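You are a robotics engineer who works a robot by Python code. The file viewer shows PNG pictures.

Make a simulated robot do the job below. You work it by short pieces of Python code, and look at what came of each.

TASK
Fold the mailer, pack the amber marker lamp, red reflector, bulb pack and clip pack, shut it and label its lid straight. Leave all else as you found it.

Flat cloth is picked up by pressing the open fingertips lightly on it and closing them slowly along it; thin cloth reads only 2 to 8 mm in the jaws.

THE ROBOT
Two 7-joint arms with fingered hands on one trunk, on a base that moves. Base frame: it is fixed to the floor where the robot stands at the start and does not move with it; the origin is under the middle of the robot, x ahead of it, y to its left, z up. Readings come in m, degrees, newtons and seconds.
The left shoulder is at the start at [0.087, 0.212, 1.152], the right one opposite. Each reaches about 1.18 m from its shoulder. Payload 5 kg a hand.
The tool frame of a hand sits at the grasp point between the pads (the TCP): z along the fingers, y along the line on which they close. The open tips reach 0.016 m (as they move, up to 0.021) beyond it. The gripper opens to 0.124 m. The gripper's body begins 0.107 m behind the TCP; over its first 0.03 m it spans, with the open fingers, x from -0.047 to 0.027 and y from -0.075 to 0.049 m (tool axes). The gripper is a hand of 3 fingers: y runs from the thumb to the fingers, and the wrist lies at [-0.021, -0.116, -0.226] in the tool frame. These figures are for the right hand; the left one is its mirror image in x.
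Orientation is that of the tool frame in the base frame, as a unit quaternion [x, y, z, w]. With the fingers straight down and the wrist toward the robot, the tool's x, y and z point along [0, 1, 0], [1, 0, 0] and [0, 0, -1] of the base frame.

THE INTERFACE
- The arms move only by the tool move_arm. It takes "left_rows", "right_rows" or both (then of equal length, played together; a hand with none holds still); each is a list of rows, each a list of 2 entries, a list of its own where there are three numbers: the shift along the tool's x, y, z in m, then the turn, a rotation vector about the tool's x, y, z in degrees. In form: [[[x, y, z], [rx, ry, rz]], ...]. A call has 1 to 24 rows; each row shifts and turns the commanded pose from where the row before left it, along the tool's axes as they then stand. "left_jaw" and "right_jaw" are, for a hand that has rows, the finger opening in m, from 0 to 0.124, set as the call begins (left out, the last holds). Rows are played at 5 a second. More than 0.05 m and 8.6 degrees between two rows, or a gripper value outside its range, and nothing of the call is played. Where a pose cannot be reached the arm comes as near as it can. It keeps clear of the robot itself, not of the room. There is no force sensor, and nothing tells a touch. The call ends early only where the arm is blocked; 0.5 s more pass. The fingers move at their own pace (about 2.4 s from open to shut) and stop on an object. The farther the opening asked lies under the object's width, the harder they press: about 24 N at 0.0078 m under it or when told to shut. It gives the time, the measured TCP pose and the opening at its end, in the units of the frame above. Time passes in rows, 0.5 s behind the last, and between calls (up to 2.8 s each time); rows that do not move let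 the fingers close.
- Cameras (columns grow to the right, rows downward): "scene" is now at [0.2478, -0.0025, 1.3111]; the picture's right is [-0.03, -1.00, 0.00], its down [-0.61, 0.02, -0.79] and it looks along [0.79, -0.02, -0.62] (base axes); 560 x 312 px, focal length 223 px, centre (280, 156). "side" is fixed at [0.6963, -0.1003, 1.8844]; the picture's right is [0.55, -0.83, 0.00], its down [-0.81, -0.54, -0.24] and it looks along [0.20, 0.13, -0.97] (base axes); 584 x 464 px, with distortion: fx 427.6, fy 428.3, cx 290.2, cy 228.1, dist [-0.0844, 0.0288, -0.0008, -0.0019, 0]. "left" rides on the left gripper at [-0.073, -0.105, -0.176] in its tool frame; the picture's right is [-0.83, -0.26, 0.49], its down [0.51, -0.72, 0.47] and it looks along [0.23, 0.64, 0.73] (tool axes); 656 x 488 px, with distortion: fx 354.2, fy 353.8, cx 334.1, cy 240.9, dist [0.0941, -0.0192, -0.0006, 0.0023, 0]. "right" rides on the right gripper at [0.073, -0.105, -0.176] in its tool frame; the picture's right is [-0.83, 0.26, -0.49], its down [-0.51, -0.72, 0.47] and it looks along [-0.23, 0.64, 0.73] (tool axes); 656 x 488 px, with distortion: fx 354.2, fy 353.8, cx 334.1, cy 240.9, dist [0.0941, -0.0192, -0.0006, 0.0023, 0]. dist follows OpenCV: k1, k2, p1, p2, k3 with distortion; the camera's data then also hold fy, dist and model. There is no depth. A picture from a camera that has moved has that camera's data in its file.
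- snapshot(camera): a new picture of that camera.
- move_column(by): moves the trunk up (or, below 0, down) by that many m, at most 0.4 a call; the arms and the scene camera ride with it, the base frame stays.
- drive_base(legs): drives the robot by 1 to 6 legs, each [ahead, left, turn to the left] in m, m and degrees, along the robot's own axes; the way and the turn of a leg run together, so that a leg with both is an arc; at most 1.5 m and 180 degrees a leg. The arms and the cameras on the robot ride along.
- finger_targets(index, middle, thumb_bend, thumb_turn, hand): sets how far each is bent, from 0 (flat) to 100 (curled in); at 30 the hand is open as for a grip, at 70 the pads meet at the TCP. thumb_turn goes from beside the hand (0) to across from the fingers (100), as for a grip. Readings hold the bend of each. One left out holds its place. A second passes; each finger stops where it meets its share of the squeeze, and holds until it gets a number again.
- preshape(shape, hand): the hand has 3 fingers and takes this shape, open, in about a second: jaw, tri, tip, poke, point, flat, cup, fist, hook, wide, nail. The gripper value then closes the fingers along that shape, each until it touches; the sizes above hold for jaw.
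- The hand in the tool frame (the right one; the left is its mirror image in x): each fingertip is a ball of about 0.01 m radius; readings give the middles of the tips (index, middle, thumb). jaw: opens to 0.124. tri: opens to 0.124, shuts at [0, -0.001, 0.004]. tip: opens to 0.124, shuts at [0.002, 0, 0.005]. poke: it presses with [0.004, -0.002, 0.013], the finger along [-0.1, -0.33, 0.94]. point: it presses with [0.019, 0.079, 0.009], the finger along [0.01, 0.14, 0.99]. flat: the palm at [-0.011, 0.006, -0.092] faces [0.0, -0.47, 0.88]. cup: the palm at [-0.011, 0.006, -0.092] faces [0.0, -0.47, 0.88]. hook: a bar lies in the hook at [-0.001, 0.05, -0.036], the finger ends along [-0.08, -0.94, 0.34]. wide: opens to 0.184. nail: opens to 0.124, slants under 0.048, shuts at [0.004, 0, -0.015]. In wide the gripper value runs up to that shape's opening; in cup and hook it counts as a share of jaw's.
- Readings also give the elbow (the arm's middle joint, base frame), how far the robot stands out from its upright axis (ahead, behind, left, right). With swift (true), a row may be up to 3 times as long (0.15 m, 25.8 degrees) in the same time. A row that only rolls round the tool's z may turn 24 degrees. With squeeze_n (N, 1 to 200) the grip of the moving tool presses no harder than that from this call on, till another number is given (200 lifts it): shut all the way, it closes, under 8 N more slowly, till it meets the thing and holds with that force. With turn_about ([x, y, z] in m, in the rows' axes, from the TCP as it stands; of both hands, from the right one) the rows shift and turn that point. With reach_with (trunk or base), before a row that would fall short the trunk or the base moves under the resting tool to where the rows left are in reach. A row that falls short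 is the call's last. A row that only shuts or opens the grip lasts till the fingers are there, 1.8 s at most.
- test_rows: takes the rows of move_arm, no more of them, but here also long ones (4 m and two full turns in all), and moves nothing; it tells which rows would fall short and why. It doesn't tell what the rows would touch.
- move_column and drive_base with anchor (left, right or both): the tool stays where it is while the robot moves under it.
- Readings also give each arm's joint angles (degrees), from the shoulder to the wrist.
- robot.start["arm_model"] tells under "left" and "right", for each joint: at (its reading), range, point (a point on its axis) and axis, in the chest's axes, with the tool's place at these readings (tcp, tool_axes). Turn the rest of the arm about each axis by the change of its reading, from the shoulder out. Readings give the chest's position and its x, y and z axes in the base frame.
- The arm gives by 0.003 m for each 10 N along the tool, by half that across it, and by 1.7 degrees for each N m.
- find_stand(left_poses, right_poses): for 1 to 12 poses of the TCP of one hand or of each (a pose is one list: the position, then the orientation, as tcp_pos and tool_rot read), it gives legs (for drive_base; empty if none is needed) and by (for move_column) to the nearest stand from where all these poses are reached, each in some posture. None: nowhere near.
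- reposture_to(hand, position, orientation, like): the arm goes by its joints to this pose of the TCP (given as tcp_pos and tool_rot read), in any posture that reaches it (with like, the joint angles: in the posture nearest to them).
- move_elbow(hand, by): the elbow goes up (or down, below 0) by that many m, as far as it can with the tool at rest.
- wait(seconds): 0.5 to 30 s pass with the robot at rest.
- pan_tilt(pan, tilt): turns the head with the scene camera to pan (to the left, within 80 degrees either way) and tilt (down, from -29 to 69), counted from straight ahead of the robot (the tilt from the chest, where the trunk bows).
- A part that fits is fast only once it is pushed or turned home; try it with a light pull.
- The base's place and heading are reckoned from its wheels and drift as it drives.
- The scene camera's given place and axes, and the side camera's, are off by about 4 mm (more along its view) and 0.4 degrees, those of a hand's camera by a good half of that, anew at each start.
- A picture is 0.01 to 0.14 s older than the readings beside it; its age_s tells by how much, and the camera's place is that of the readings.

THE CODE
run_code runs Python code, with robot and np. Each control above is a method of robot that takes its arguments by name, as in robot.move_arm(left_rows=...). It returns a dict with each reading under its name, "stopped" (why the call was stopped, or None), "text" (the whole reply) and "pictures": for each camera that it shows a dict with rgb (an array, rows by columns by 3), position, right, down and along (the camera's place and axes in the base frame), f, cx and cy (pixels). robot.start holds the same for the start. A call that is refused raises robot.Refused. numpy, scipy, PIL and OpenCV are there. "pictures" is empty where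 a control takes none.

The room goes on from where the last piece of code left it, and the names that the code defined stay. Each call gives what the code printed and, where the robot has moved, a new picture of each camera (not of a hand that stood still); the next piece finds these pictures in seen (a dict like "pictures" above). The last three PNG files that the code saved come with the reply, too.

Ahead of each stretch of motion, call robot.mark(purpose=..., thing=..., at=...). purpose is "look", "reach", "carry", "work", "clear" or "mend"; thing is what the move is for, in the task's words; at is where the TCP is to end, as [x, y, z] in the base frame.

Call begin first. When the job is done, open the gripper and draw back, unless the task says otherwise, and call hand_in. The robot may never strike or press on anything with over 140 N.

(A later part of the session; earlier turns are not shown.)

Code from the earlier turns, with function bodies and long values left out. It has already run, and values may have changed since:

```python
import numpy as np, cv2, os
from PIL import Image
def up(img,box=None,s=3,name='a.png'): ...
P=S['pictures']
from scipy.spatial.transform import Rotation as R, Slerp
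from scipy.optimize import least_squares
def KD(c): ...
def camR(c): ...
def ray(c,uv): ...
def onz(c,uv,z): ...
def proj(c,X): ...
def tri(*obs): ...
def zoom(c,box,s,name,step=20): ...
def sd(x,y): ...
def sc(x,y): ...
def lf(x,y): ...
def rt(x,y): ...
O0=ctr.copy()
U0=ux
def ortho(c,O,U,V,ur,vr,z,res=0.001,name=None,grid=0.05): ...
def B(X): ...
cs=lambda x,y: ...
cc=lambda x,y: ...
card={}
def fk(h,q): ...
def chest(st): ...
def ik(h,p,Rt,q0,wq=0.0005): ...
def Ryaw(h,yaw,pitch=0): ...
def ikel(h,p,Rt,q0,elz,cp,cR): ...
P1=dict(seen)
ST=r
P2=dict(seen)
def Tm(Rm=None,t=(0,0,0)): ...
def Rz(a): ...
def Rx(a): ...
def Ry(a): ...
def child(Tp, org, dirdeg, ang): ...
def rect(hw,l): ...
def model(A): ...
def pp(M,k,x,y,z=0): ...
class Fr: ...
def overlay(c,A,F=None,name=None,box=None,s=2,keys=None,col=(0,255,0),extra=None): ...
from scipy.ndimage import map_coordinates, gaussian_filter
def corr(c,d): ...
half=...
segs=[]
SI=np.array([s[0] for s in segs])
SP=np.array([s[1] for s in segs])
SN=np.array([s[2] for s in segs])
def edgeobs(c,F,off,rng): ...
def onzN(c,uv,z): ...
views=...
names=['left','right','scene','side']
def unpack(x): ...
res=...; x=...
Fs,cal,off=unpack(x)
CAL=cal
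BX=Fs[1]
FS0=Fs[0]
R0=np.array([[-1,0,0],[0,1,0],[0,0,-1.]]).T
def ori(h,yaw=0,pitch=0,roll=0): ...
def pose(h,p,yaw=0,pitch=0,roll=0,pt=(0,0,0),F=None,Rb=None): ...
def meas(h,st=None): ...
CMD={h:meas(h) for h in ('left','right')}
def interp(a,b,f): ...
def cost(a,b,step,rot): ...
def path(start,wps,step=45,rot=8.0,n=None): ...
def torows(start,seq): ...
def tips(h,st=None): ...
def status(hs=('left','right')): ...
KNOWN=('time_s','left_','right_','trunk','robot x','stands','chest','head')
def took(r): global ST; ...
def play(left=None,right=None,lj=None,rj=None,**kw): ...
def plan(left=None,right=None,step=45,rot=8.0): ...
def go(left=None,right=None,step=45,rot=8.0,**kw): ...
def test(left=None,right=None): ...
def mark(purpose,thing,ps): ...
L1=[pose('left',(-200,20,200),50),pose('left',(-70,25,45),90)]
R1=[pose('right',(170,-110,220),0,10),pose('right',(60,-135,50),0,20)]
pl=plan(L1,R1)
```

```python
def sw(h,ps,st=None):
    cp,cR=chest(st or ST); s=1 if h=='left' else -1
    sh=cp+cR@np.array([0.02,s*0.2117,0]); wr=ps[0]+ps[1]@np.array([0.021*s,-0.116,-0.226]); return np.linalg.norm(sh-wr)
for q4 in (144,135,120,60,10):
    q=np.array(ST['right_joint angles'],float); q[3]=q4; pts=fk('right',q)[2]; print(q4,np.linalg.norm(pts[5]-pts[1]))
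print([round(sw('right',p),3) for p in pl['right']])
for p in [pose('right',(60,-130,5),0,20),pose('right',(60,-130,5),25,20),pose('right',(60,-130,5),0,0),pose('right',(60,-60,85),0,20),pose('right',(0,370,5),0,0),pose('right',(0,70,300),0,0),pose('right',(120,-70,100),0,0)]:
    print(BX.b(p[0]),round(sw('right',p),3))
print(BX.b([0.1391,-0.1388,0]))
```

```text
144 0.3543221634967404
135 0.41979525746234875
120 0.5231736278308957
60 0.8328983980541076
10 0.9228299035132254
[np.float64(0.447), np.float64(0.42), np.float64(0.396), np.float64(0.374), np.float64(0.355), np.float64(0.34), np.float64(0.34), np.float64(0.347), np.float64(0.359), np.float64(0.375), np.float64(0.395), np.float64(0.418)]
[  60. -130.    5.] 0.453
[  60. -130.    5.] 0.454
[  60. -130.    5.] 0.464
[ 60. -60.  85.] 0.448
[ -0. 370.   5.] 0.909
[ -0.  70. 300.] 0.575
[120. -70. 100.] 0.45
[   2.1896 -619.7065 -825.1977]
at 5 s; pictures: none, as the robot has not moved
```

```python
for yaw,pit in ((0,20),(0,10),(20,20)):
    R1=[pose('right',(170,-40,200),yaw,5),pose('right',(60,-130,40),yaw,pit),pose('right',(60,-135,8),yaw,pit)]
    pl=plan(L1,R1); print(yaw,pit,len(pl['left']),[round(float(sw('right',p)),2) for p in pl['right']]); test(**pl)
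```

```text
0 20 12 [0.46, 0.45, 0.44, 0.43, 0.43, 0.42, 0.41, 0.4, 0.4, 0.41, 0.43, 0.45]
right hand would fall short: row 10, 11, 12 (row 10: joint 1, 2 at its end (1 is at the shoulder); short by 0.03 m and 2.0 degrees; another posture of the arm reaches the last pose; with reach_with the robot looks for a place from which the rows are in reach)
left fingertips at the last pose, as now bent (base frame): [[0.679, 0.199, 0.867], [0.7, 0.213, 0.866], [0.611, 0.325, 0.869]]
right fingertips at the last pose, as now bent (base frame): [[0.634, 0.113, 0.854], [0.648, 0.093, 0.853], [0.524, 0.034, 0.807]]
0 10 12 [0.46, 0.45, 0.44, 0.43, 0.43, 0.42, 0.41, 0.41, 0.41, 0.42, 0.43, 0.45]
right hand would fall short: row 10, 11, 12 (row 10: joint 1, 2 at its end (1 is at the shoulder); short by 0.015 m and 0.0 degrees; another posture of the arm reaches the last pose; with reach_with the robot looks for a place from which the rows are in reach)
left fingertips at the last pose, as now bent (base frame): [[0.679, 0.199, 0.867], [0.7, 0.213, 0.866], [0.611, 0.325, 0.869]]
right fingertips at the last pose, as now bent (base frame): [[0.636, 0.115, 0.842], [0.65, 0.094, 0.841], [0.521, 0.033, 0.819]]
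20 20 12 [0.46, 0.45, 0.45, 0.44, 0.44, 0.43, 0.42, 0.41, 0.41, 0.41, 0.42, 0.45]
right hand would fall short: row 11, 12 (row 11: joint 1, 2 at its end (1 is at the shoulder); short by 0.026 m and 2.0 degrees; another posture of the arm reaches the last pose; with reach_with the robot looks for a place from which the rows are in reach)
left fingertips at the last pose, as now bent (base frame): [[0.679, 0.199, 0.867], [0.7, 0.213, 0.866], [0.611, 0.325, 0.869]]
right fingertips at the last pose, as now bent (base frame): [[0.616, 0.128, 0.853], [0.636, 0.114, 0.853], [0.539, 0.017, 0.806]]
at 5 s; pictures: scene, side
```

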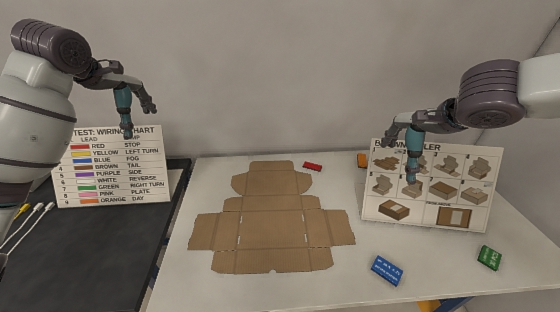

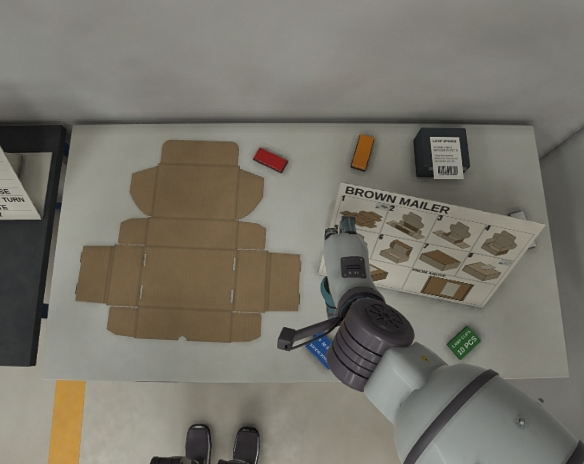

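```python
cp,cR=chest(ST)
def ikw(h,ps,q0,elz):
    q,e,er,pts=ikel(h,cR.T@(ps[0]-cp),cR.T@ps[1],np.array(q0,float),elz,cp,cR); return q,e,er,BX.b(cp+cR@pts[3])
q=ST['right_joint angles']
for z in (1.56,1.5,1.42,1.35,1.28,1.2,1.12):
    q,e,er,el=ikw('right',CMD['right'],q,z); print(z,q.round(0),round(e,3),round(er,1),el.round(0))
for a in [((60,-130,5),0,20),((60,-130,5),0,0),((120,-60,150),0,10),((60,-30,80),0,20),((250,-30,5),90,20),((100,0,40),90,0),((100,0,160),90,20),((0,370,5),0,0),((0,370,5),45,-10),((0,70,300),0,0),((150,120,40),0,0),((150,120,40),60,0)]:
  for z in (1.1,1.22):
    q,e,er,el=ikw('right',pose('right',*a),[60,50,-20,110,50,-80,20],z); print(a,z,q.round(0),round(e,3),round(er,1),el.round(0))
```

```text
1.56 [-12. 122.  18. 127.  67. -43.  70.] 0.0 0.0 [ 615. -440.  735.]
1.5 [-19. 115.  30. 127.  67. -51.  65.] 0.0 0.0 [ 644. -444.  675.]
1.42 [-39. 107.  55. 127.  65. -62.  60.] 0.0 0.0 [ 666. -446.  595.]
1.35 [-64. 104.  83. 127.  64. -68.  56.] 0.0 0.0 [ 672. -444.  539.]
1.28 [-64. 104.  83. 127.  64. -68.  56.] 0.0 0.0 [ 672. -444.  539.]
1.2 [-64. 104.  83. 127.  64. -68.  56.] 0.0 0.0 [ 672. -444.  539.]
1.12 [-64. 104.  83. 127.  64. -68.  56.] 0.0 0.0 [ 672. -444.  539.]
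((60, -130, 5), 0, 20) 1.1 [  67.   42. -105.  130.  -15.  -89.  101.] 0.0 0.0 [ 513. -300.  275.]
((60, -130, 5), 0, 20) 1.22 [  92.   31. -132.  130.   -5.  -94.  125.] 0.0 0.0 [ 444. -184.  395.]
((60, -130, 5), 0, 0) 1.1 [ 65.  43. -90. 129.  13. -85.  88.] 0.0 0.0 [ 518. -305.  275.]
((60, -130, 5), 0, 0) 1.22 [  90.   38. -117.  129.   19.  -80.  108.] 0.0 0.0 [ 492. -215.  395.]
((120, -60, 150), 0, 10) 1.1 [ 58.  49. -63. 136.  15. -88.  71.] 0.0 0.0 [ 555. -351.  275.]
((120, -60, 150), 0, 10) 1.22 [ 83.  52. -92. 136.  20. -83.  88.] 0.0 0.0 [ 575. -295.  395.]
((60, -30, 80), 0, 20) 1.1 [ 65.  43. -85. 127.  -4. -84.  86.] 0.0 0.0 [ 515. -302.  275.]
((60, -30, 80), 0, 20) 1.22 [  89.   40. -112.  127.    2.  -84.  106.] 0.0 0.0 [ 501. -222.  395.]
((250, -30, 5), 90, 20) 1.1 [ 48.  55. -49.  89. 118. -63. -85.] 0.0 0.0 [ 590. -412.  275.]
((250, -30, 5), 90, 20) 1.22 [  80.   60.  -96.   89.  146.  -49. -101.] 0.0 0.0 [ 614. -351.  395.]
((100, 0, 40), 90, 0) 1.1 [ 63.  42. -62.  98.  87. -65. -49.] 0.0 0.0 [ 517. -303.  275.]
((100, 0, 40), 90, 0) 1.22 [ 86.  46. -94.  98. 103. -47. -51.] 0.0 0.0 [ 538. -254.  395.]
((100, 0, 160), 90, 20) 1.1 [ 58.  46. -47. 101. 106. -64. -57.] 0.0 0.0 [ 543. -335.  275.]
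((100, 0, 160), 90, 20) 1.22 [ 82.  53. -81. 101. 125. -48. -67.] 0.0 0.0 [ 581. -303.  395.]
((0, 370, 5), 0, 0) 1.1 [ 72. -12.  -7.  29. -10. -51.  17.] 0.0 0.0 [ 119. -174.  292.]
((0, 370, 5), 0, 0) 1.22 [  92.   -0. -115.   29.   78.  -37.   46.] 0.0 0.0 [ 184. -124.  395.]
((0, 370, 5), 45, -10) 1.1 [ 86.  -6. -61.   9.  73. -47. -39.] 0.021 6.4 [ 140. -134.  376.]
((0, 370, 5), 45, -10) 1.22 [ 86.  -6. -61.   9.  74. -47. -39.] 0.021 6.4 [ 140. -134.  376.]
((0, 70, 300), 0, 0) 1.1 [  71.   19.  -47.  112.   28. -108.   53.] 0.0 0.0 [ 354. -197.  275.]
((0, 70, 300), 0, 0) 1.22 [ 87.  29. -67. 112.  44. -97.  69.] 0.0 0.0 [ 425. -173.  395.]
((150, 120, 40), 0, 0) 1.1 [ 64.  40. -66. 101.  29. -69.  58.] 0.0 0.0 [ 503. -289.  275.]
((150, 120, 40), 0, 0) 1.22 [ 87.  43. -96. 101.  36. -60.  75.] 0.0 0.0 [ 520. -237.  395.]
((150, 120, 40), 60, 0) 1.1 [ 64.  40. -57.  88.  75. -57. -27.] 0.0 0.0 [ 504. -290.  275.]
((150, 120, 40), 60, 0) 1.22 [ 86.  45. -92.  88.  92. -39. -25.] 0.0 0.0 [ 530. -247.  395.]
at 5 s; pictures: none, as the robot has not moved
```

```python
def jpath(h,q0,q1):
    for f in np.linspace(0,1,9):
        x,Rm,pts,_=fk(h,np.array(q0)*(1-f)+np.array(q1)*f); X=cp+cR@x; Rw=cR@Rm
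        print(round(f,2),BX.b(X).round(0),'idx',BX.b(X+Rw@[0,.08,.01]).round(0),'th',BX.b(X+Rw@[0,-.08,.01]).round(0),'wr',BX.b(cp+cR@pts[5]).round(0),'el',BX.b(cp+cR@pts[3]).round(0))
tp=pose('right',(70,-120,110),0,15)
q1,e,er,el=ikw('right',tp,[60,50,-20,110,50,-80,20],1.15); print(q1,e,er,el)
jpath('right',ST['right_joint angles'],q1)
for n in card: print(n,FS0.b(card[n]))
```

```text
[ 73.9784  45.3632 -95.345  139.365    2.7998 -93.1068  93.4537] 5.412337245047638e-16 3.012202977806327e-14 [ 533.5573 -284.2463  324.8023]
0.0 [336. -17. 322.] idx [337.  63. 312.] th [334. -97. 312.] wr [ 355. -133.  547.] el [ 611. -438.  741.]
0.12 [432. -52. 286.] idx [448.  26. 277.] th [ 416. -131.  276.] wr [ 423. -171.  512.] el [ 654. -504.  690.]
0.25 [474. -90. 232.] idx [501. -15. 221.] th [ 448. -166.  222.] wr [ 452. -204.  458.] el [ 681. -547.  619.]
0.38 [ 465. -116.  170.] idx [497. -42. 158.] th [ 434. -189.  163.] wr [ 442. -224.  399.] el [ 693. -563.  537.]
0.5 [ 414. -125.  117.] idx [445. -52. 103.] th [ 381. -198.  111.] wr [ 397. -232.  347.] el [ 689. -547.  456.]
0.62 [ 334. -122.   84.] idx [361. -47.  71.] th [ 305. -197.   77.] wr [ 325. -235.  312.] el [ 669. -505.  387.]
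0.75 [ 240. -116.   74.] idx [261. -38.  66.] th [ 219. -193.   63.] wr [ 242. -241.  296.] el [ 635. -440.  338.]
0.88 [ 149. -114.   86.] idx [160. -34.  85.] th [ 137. -191.   66.] wr [ 159. -259.  294.] el [ 589. -364.  317.]
1.0 [  70. -120.  110.] idx [ 70. -40. 121.] th [  70. -195.   80.] wr [  91. -290.  298.] el [ 534. -284.  325.]
TL [348.8968 169.0846 272.0431]
TR [754.9826  98.8136 272.2515]
BL [325.3809  25.6886  12.1869]
BR [728.7264 -45.6091  17.2064]
at 5 s; pictures: none, as the robot has not moved
```

```python
def quat(ps): return R.from_matrix(ps[1]).as_quat().tolist()
mark('reach','mailer front wall',tp)
took(robot.preshape(shape='nail',hand='right'))
took(robot.reposture_to(hand='right',position=tp[0].tolist(),orientation=quat(tp),like=[float(v) for v in q1])); CMD['right']=tp
status(['right'])
L1=[pose('left',(-200,20,200),50),pose('left',(-65,25,35),90)]
R1=[pose('right',(60,-135,45),0,15)]
mark('reach','mailer base and front wall',L1[-1])
go(L1,R1,lj=0.04,rj=0.036); status()
```

```text
right tcp [  70.4 -121.2  110.5] err [ 0.4 -1.2  0.5] [-0.1  0.2 -0.2] w 0.1168 nail [31.0, 93.0, 30.0, 97.0] elb [ 532. -296.  304.] q [ 70.  46. -91. 139.   2. -93.  90.]
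   tips [[70.4, -52.3, 126.3], [83.5, -139.7, 163.8], [70.4, -189.9, 90.2]]
!! None ["left joints allow a turn about the tool's z of: [150.0, -150.0]", "right joints allow a turn about the tool's z of: [30.0, -100.0]"]
left tcp [-65.3  27.   38.4] err [-0.3  2.   3.4] [-0.  -0.1 -0.2] w 0.0411 jaw [57.0, 57.0, 57.0, 100.0] elb [-411. -320.  167.] q [ 48.  28. -35.  94.  71. -83. -52.]
   tips [[-34.8, 19.2, 33.0], [-36.7, 42.2, 33.8], [-96.0, 27.0, 35.7]]
right tcp [  59.1 -135.9   45.8] err [-0.9 -0.9  0.8] [-0.1  0.3 -0.2] w 0.0365 nail [70.0, 93.0, 50.0, 100.0] elb [ 521. -316.  273.] q [ 64.  44. -94. 135.  -6. -91.  93.]
   tips [[55.4, -112.9, 66.5], [72.4, -154.1, 99.9], [55.8, -168.5, 53.7]]
at 15 s; pictures: scene, right, left, side
```

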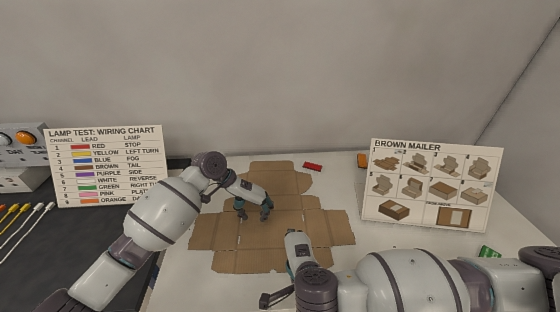

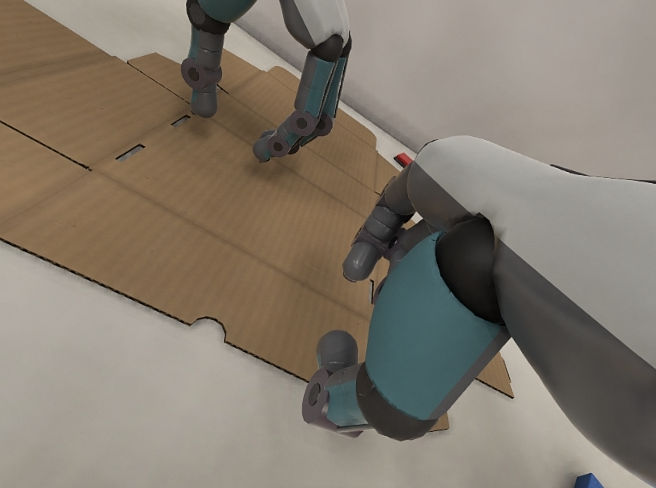

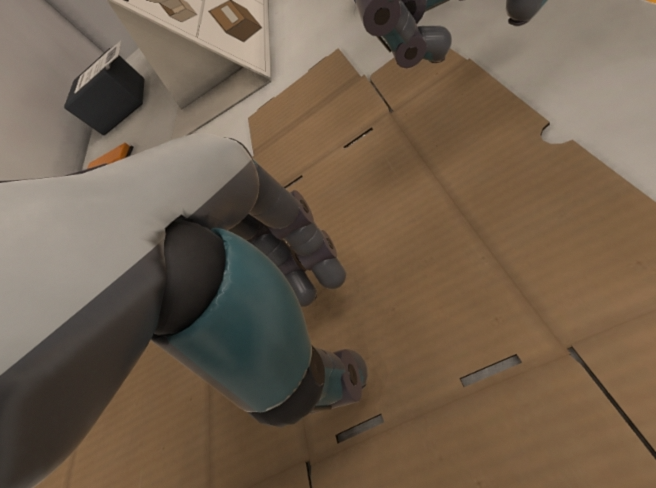

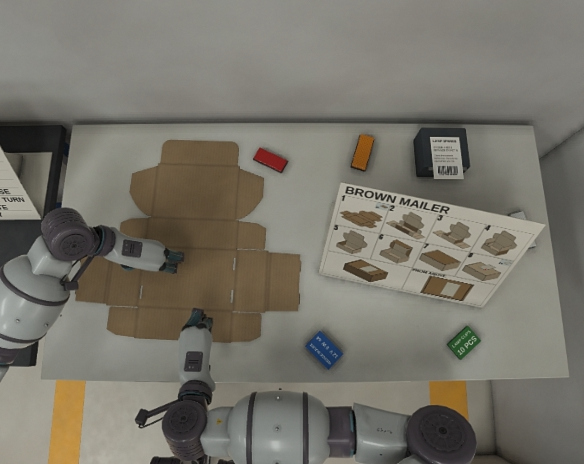

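```python
P3=dict(seen)
KNOWN=KNOWN+('left joints','right joints')
def C(k,p=None): return corr((p or seen)[k],CAL[k])
zoom(P3['left'],(340,0,580,130),5,'a.png')
overlay(C('right'),{},name='b.png',s=2)
overlay(C('left'),{},name='c.png',s=2);
print(ST['right_fingertips'],ST['left_fingertips'])
```

```text
[[0.0039, 0.0275, -0.0141], [-0.0131, -0.0037, -0.057], [0.0032, -0.0295, -0.016]] [[-0.0077, 0.0305, 0.0055], [0.0153, 0.0285, 0.0046], [-0.0001, -0.0307, 0.0026]]
at 15 s; pictures: a.png, b.png, c.png
```

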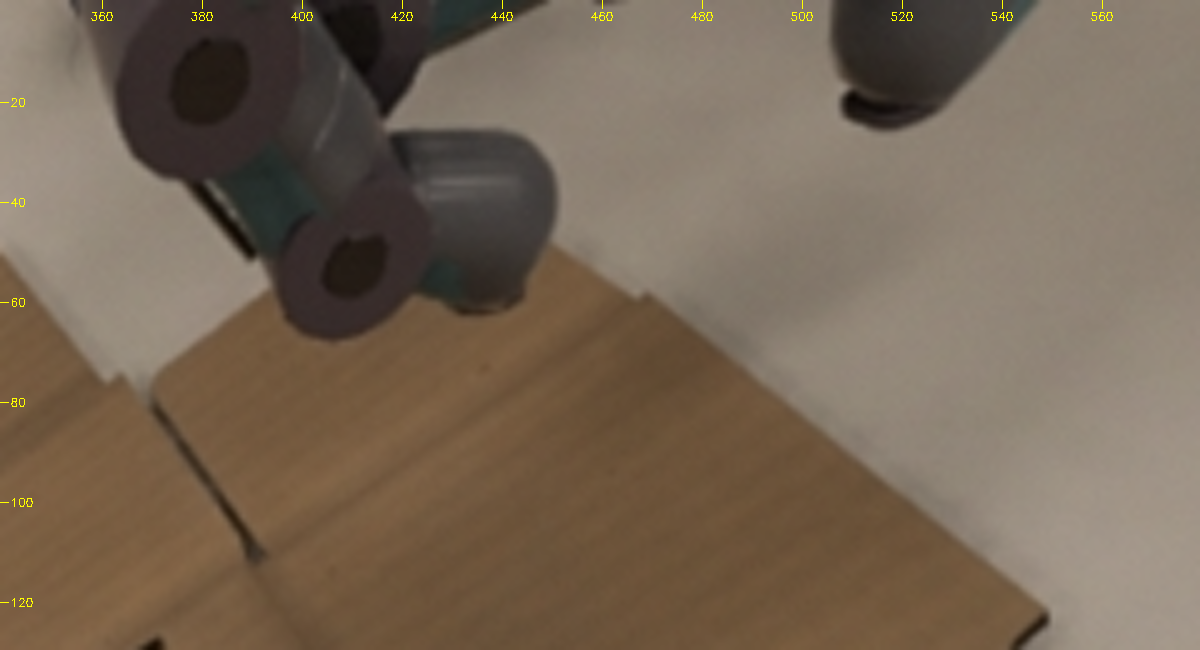

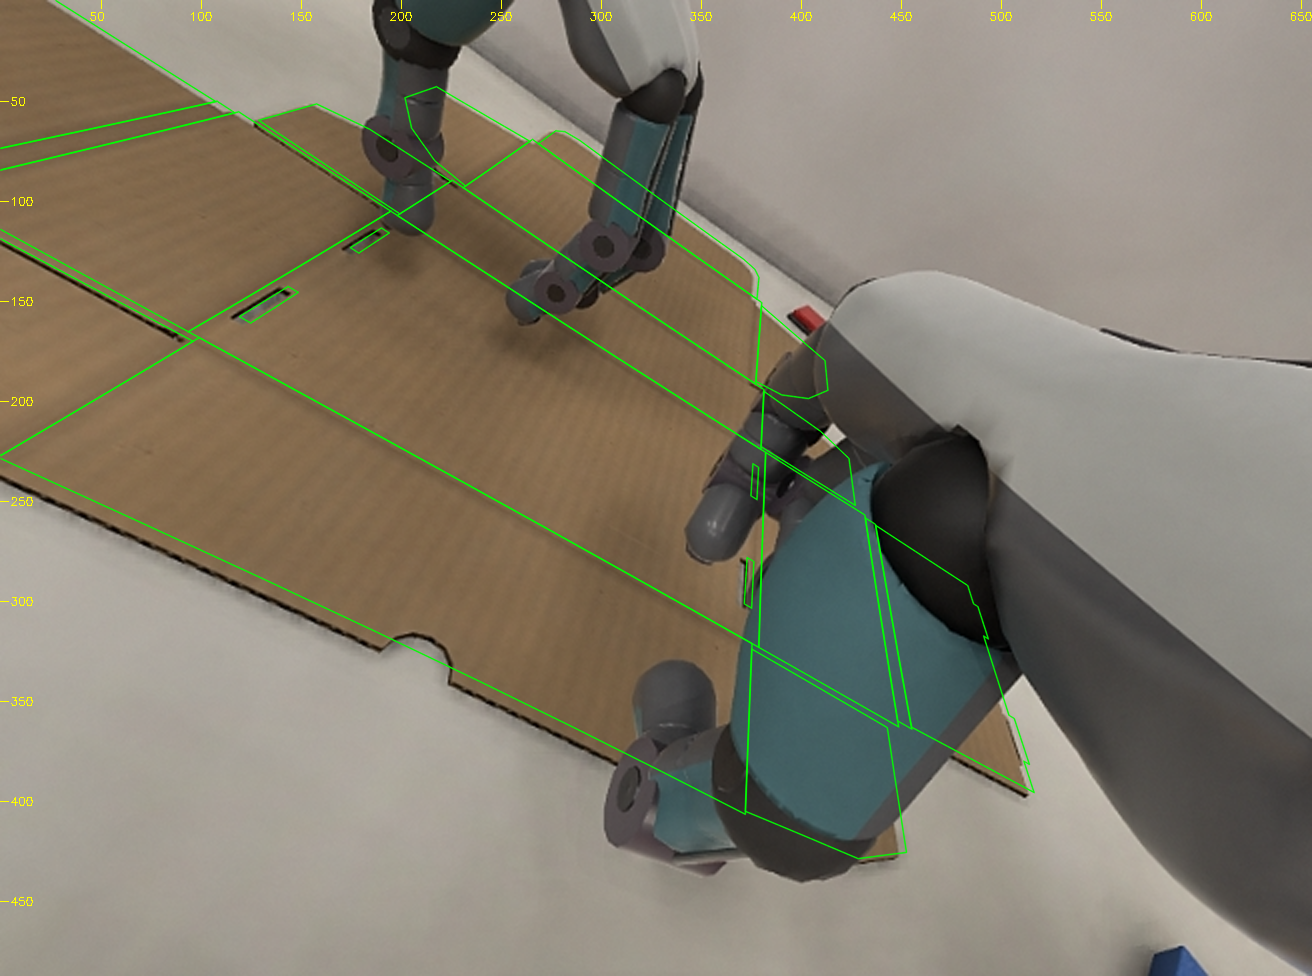

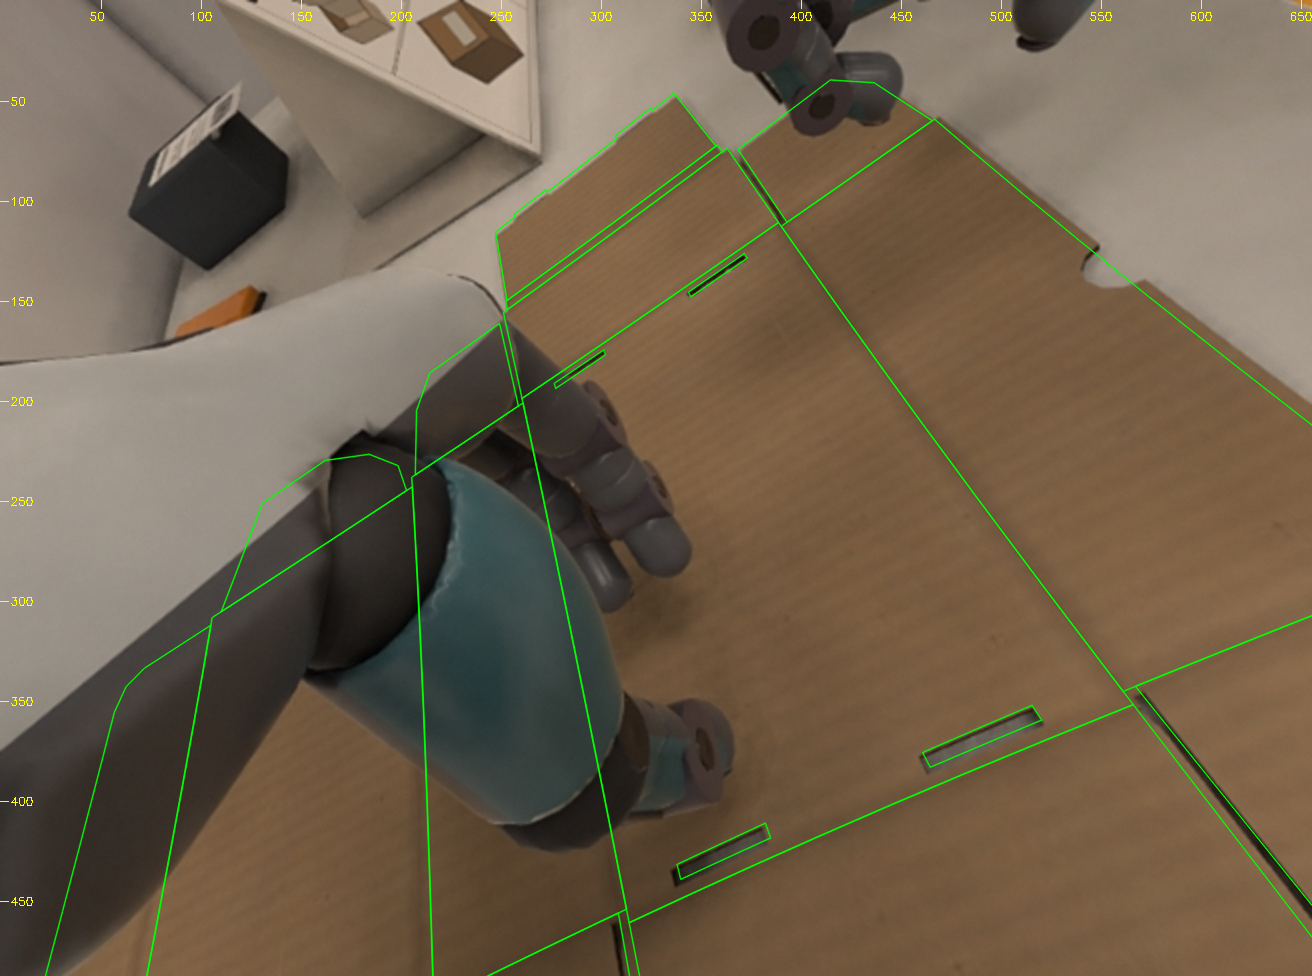

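```python
def onplane(c,uv,axis,val,F=None):
    F=F or BX; o,d=ray(c,uv); ob=F.b(o); db=d@F.R; return ob+db*(val-ob[axis])/db[axis]
cl=C('left'); cr=C('right')
print('tips proj L',proj(cl,BX.w(tips('right'))).round(1),'R',proj(cr,BX.w(tips('right'))).round(1))
print('left tips in R',proj(cr,BX.w(tips('left'))).round(1),'in L',proj(cl,BX.w(tips('left'))).round(1))
print('idx DIP',onplane(cl,(410,52.5),0,46),'PIP',onplane(cl,(381.5,15.5),0,45),'ball',onplane(cl,(436.5,40),0,55.4),'nail',onplane(cl,(443.5,59),0,55.4))
print('thumb nail tip',onplane(cl,(508,20),0,55.8),'nail low',onplane(cl,(517,25),0,55.8),'ball',onplane(cl,(520,4),0,55.8))
print('thumb IP',onplane(cr,(314,394),0,44),'ball',onplane(cr,(337,350),0,55.8))
print('left: thumb IP',onplane(cr,(193,74),1,15),'MCP',onplane(cr,(198,18),1,14),'DIP',onplane(cr,(277,145.5),1,10),'PIP',onplane(cr,(301,122.5),1,9),'MCP',onplane(cr,(326,50),1,19))
zoom(P3['right'],(170,0,370,180),5,'a.png')
zoom(P3['right'],(280,230,420,450),5,'b.png');
```

```text
tips proj L [[437.1  49.1]
 [477.1 -66.9]
 [526.3   5.4]] R [[358.1 266. ]
 [420.4 295.5]
 [336.6 350.6]]
left tips in R [[266.8 148. ]
 [272.1 137.2]
 [208.3 101.5]] in L [[328.4 279.7]
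 [299.9 298.1]
 [343.1 375.4]]
idx DIP [ 46.     -95.1774  82.2384] PIP [ 45.     -87.7711 111.3601] ball [  55.4    -114.0793   72.125 ] nail [  55.4    -114.9239   57.5783]
thumb nail tip [  55.8    -157.1429   52.7941] nail low [  55.8    -162.1162   45.5959] ball [  55.8    -164.9575   57.2691]
thumb IP [  44.     -200.9618   62.0815] ball [  55.8    -168.4426   54.1799]
left: thumb IP [-110.396    15.       54.4488] MCP [-118.4957   14.       93.3323] DIP [-27.725   10.      45.1758] PIP [-19.9044   9.      75.1441] MCP [-30.3805  19.     128.7026]
at 15 s; pictures: a.png, b.png
```

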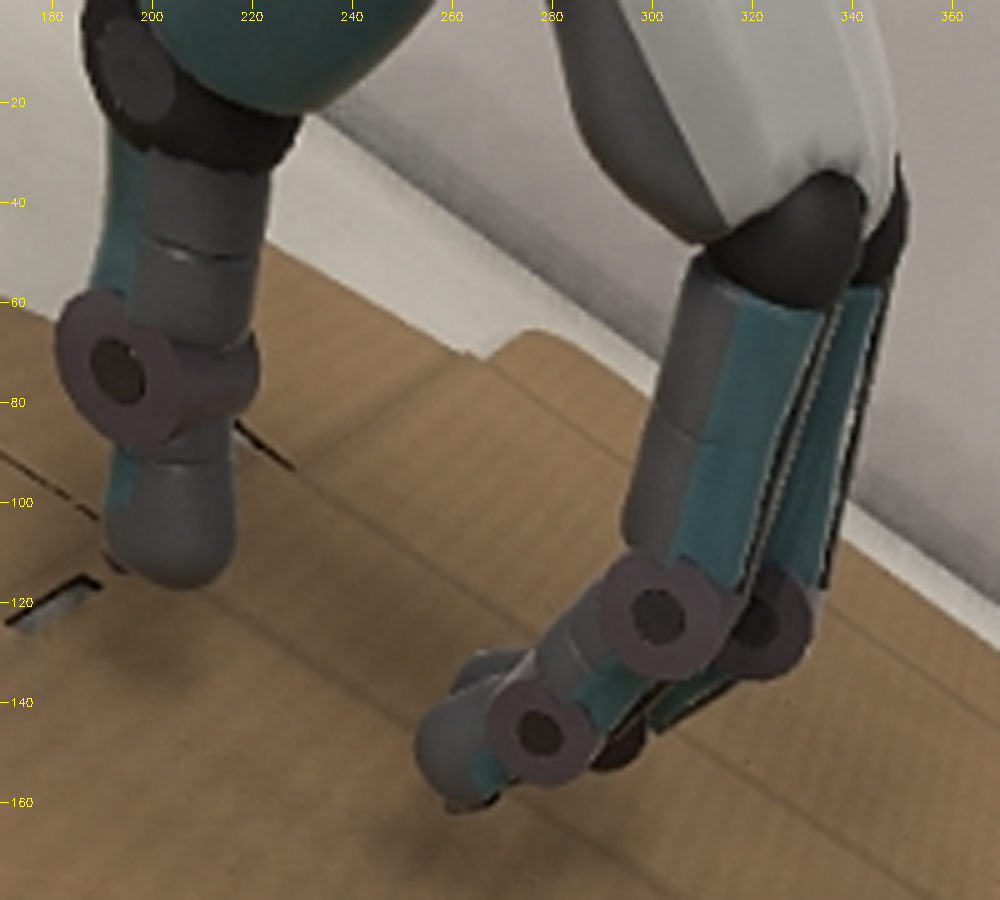

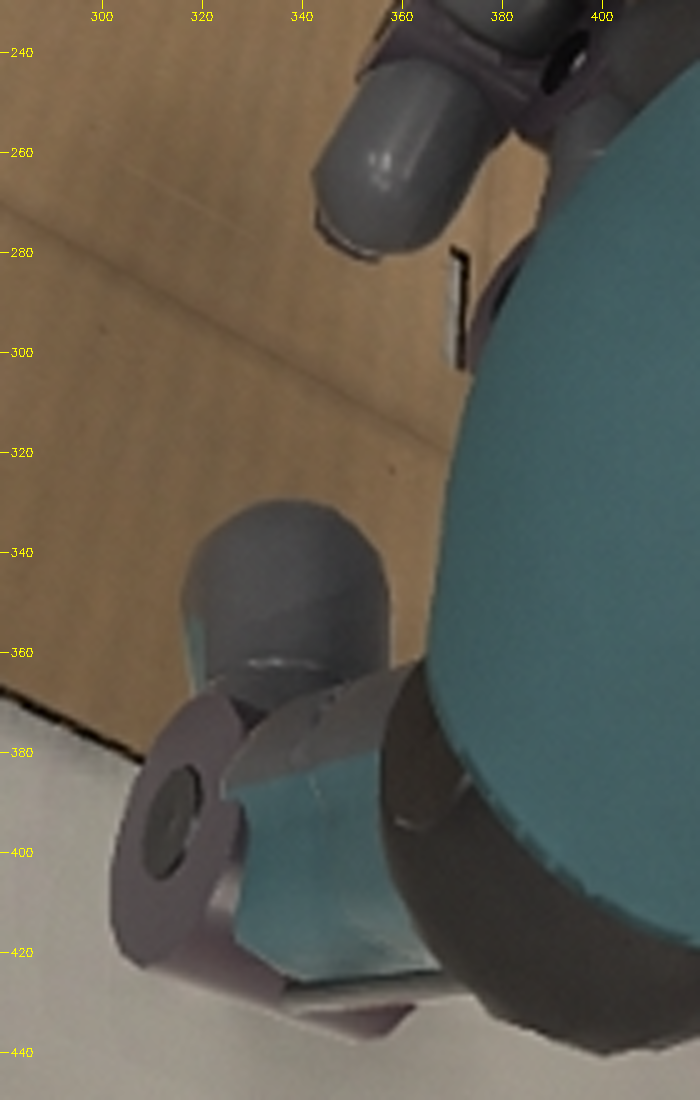

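```python
o,d=ray(cr,(336,404)); tb=BX.w(tips('right')[2])
for s in np.arange(0.150,0.19,0.005):
    X=o+d*s; print(round(s,3),(BX.b(X)-BX.b(tb)).round(1),round(np.linalg.norm(X-tb)*1000,1))
CMD['left']=meas('left'); CMD['right']=meas('right')
TH=np.array([3.2,-29.5,-16.0])
Lh=pose('left',(-65,25,12),90); Rh=pose('right',(56,-170,22),0,15,pt=TH)
mark('reach','mailer base and front wall',Lh)
pl=plan([pose('left',(-65,25,20),90),Lh],[Rh],step=8)
pl['left']+=path(Lh,[pose('left',(-65,25,10),90)],2)
play(**pl); status()
```

```text
0.15 [ -7.9 -40.3  21. ] 46.1
0.155 [ -5.8 -37.8  17.2] 42.0
0.16 [ -3.7 -35.4  13.4] 38.0
0.165 [ -1.6 -32.9   9.6] 34.3
0.17 [  0.5 -30.4   5.7] 30.9
0.175 [  2.5 -27.9   1.9] 28.1
0.18 [  4.6 -25.4  -1.9] 25.9
0.185 [  6.7 -22.9  -5.7] 24.6
0.19 [  8.8 -20.4  -9.5] 24.2
left tcp [-66.5  25.2  13.3] err [-1.5  0.2  3.3] [0.  0.  0.1] w 0.0413 jaw [58.0, 57.0, 57.0, 100.0] elb [-408. -324.  164.] q [ 47.  27. -36.  92.  70. -82. -54.]
   tips [[-37.8, 18.0, 9.2], [-38.0, 40.6, 8.7], [-97.2, 25.1, 10.7]]
right tcp [  59.7 -136.1   13.7] err [ 0.5  1.2 -0.5] [ 0.1 -0.3  0.1] w 0.0365 nail [70.0, 93.0, 50.0, 100.0] elb [ 517. -319.  260.] q [ 63.  43. -96. 132.  -9. -88.  94.]
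   tips [[55.7, -113.3, 34.5], [72.6, -154.6, 67.8], [56.5, -168.8, 21.4]]
at 17 s; pictures: scene, right, left, side
```

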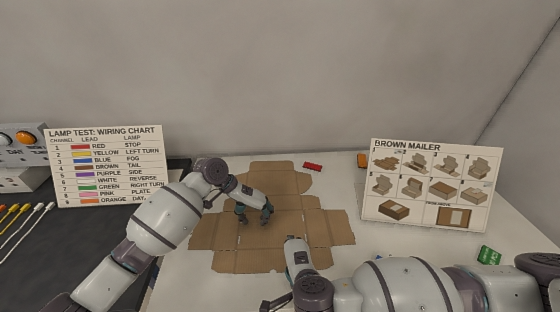

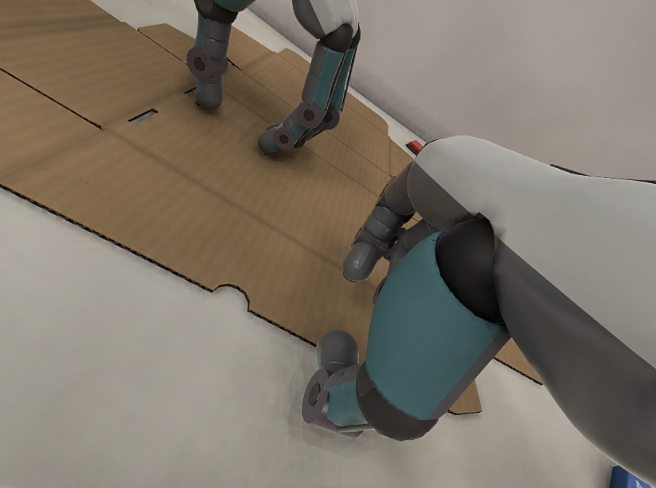

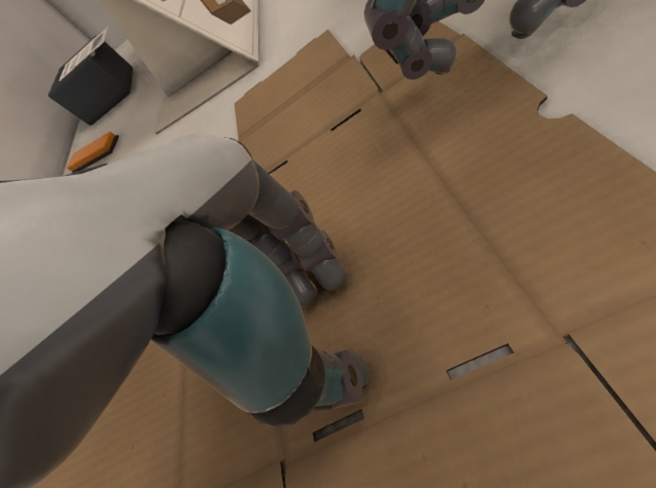

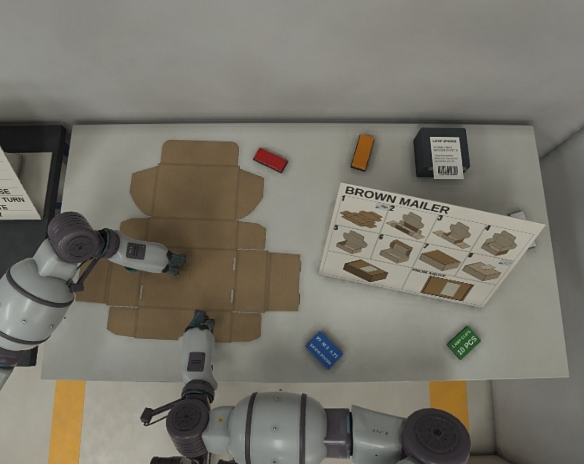

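```python
P4=dict(seen)
zoom(P4['left'],(480,0,620,130),8,'a.png')
zoom(P4['right'],(270,290,420,450),7,'b.png');
cl=C('left'); cr=C('right')
print(proj(cl,BX.w(tips('right'))).round(1), onplane(cr,(300,332.5),2,0),onplane(cr,(180,272.5),2,0))
```

```text
[[440.2  61.4]
 [479.9 -49. ]
 [526.5  19.8]] [  41.3983 -151.938     0.    ] [ -30.8589 -153.5046    0.    ]
at 17 s; pictures: a.png, b.png
```

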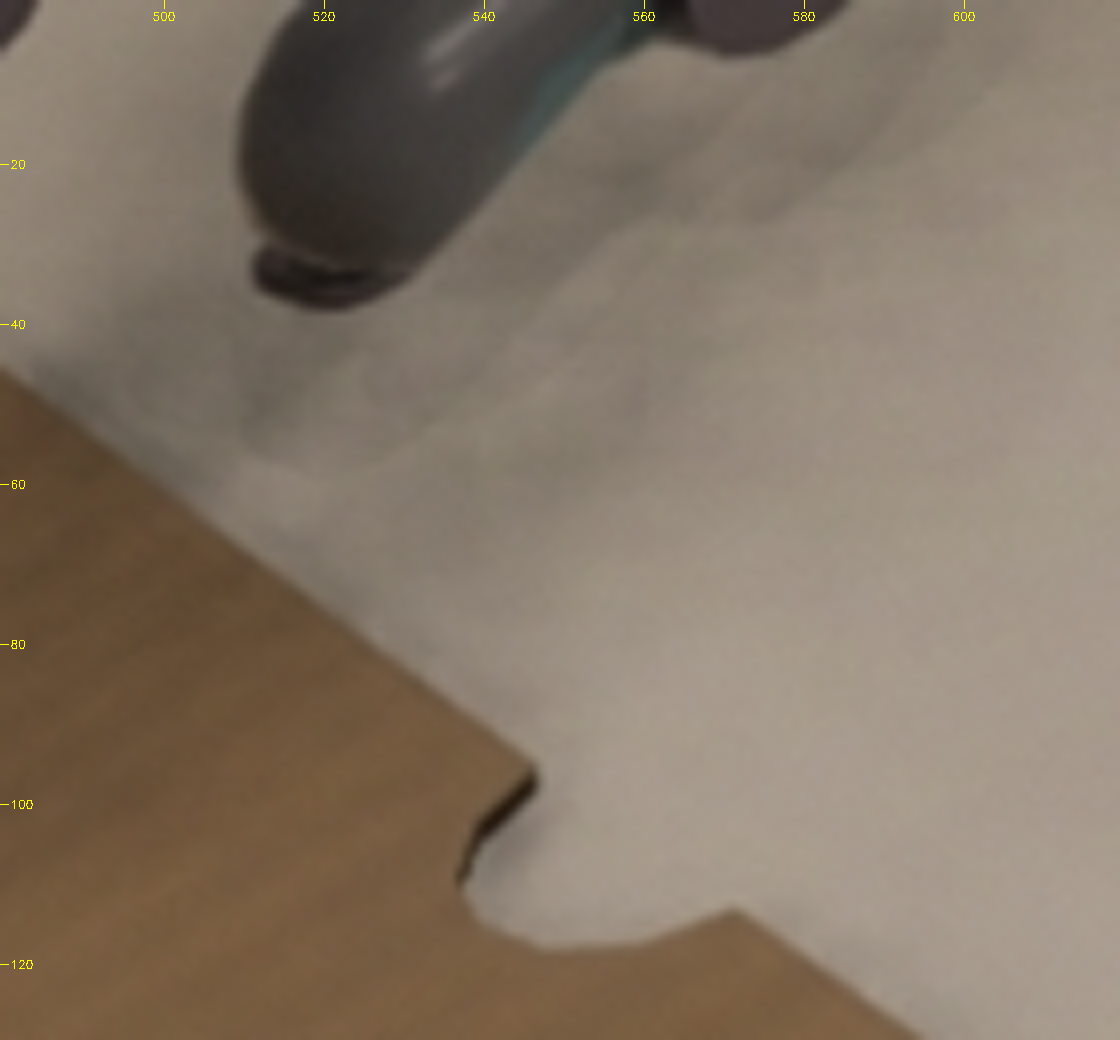

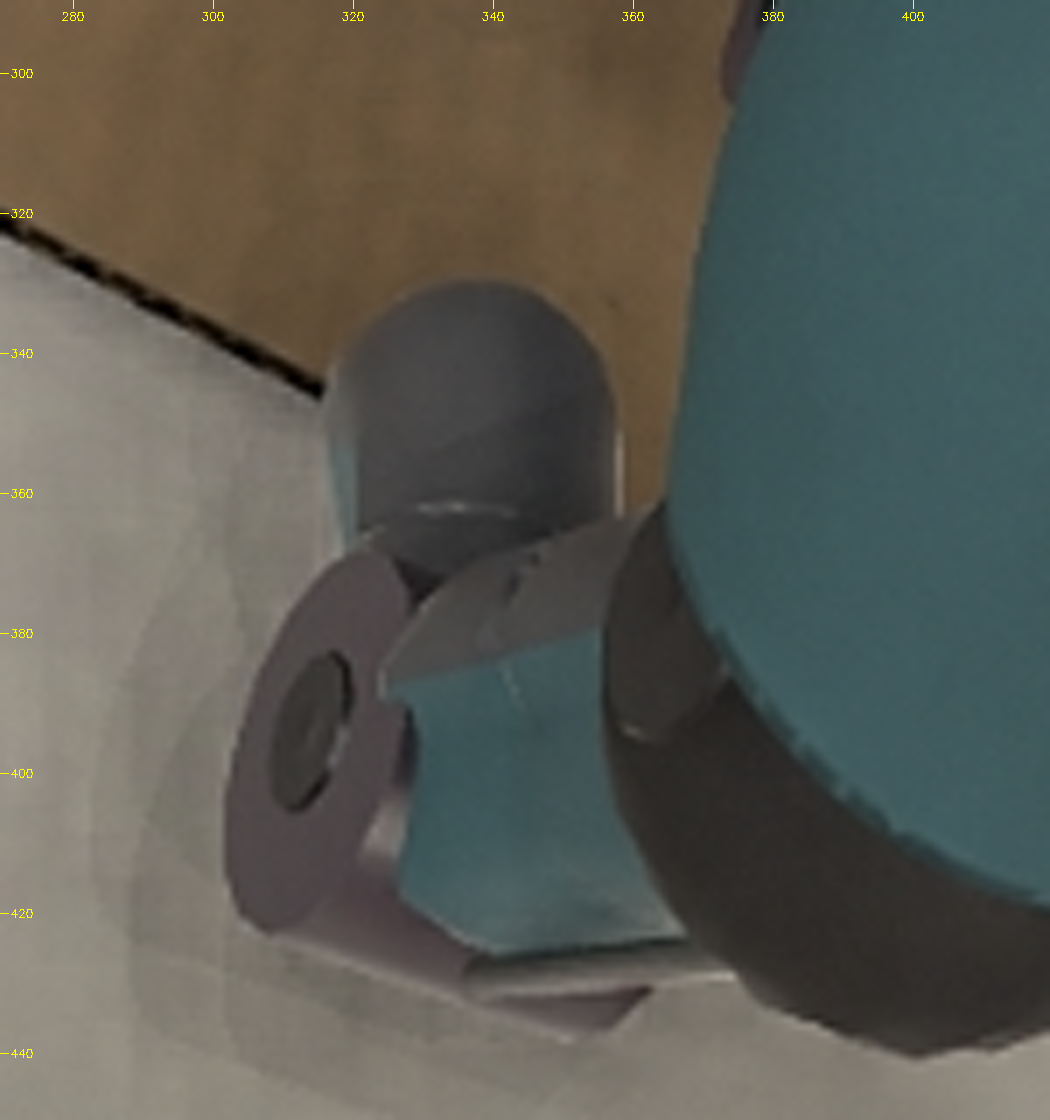

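```python
PT=8
a=pose('right',(56,-164,7.5),0,PT,pt=TH)
mark('work','mailer front wall',a)
go(right=[pose('right',(56,-165,12),0,PT,pt=TH),a],step=4,rot=4); status(['right']); print(ST['right_fingertips'])
go(right=[pose('right',(56,-155,7.5),0,PT,pt=TH)],step=3); status(); print(ST['right_fingertips'])
zoom(seen['left'],(480,0,620,130),8,'a.png')
zoom(seen['right'],(270,290,420,450),7,'b.png');
```

```text
right tcp [  60.4 -131.2   -4.2] err [1.2 1.4 0. ] [ 0.3 -0.4  0.1] w 0.0365 nail [70.0, 93.0, 50.0, 100.0] elb [ 519. -314.  266.] q [ 64.  43. -95. 129.   0. -86.  92.]
   tips [[56.4, -106.0, 13.7], [73.2, -143.1, 51.7], [57.2, -162.7, 7.3]]
[[0.0039, 0.0275, -0.0141], [-0.0131, -0.0037, -0.057], [0.0032, -0.0295, -0.016]]
left tcp [-66.6  24.7  13.4] err [-1.6 -0.3  3.4] [0.  0.1 0.1] w 0.0413 jaw [57.0, 57.0, 57.0, 100.0] elb [-411. -326.  162.] q [ 47.  27. -36.  93.  70. -82. -54.]
   tips [[-36.7, 16.7, 8.7], [-38.1, 40.1, 8.8], [-97.3, 24.2, 10.6]]
right tcp [  59.4 -121.8   -4.4] err [ 0.2  1.7 -0.2] [ 0.2 -0.4  0.1] w 0.0365 nail [70.0, 93.0, 50.0, 100.0] elb [ 516. -312.  268.] q [ 64.  43. -94. 128.   1. -85.  92.]
   tips [[55.4, -96.6, 13.5], [72.1, -133.6, 51.6], [57.1, -153.1, 7.5]]
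[[0.0039, 0.0275, -0.0141], [-0.0131, -0.0037, -0.057], [0.0023, -0.0292, -0.0163]]
at 20 s; pictures: scene, right, side, a.png, b.png
```

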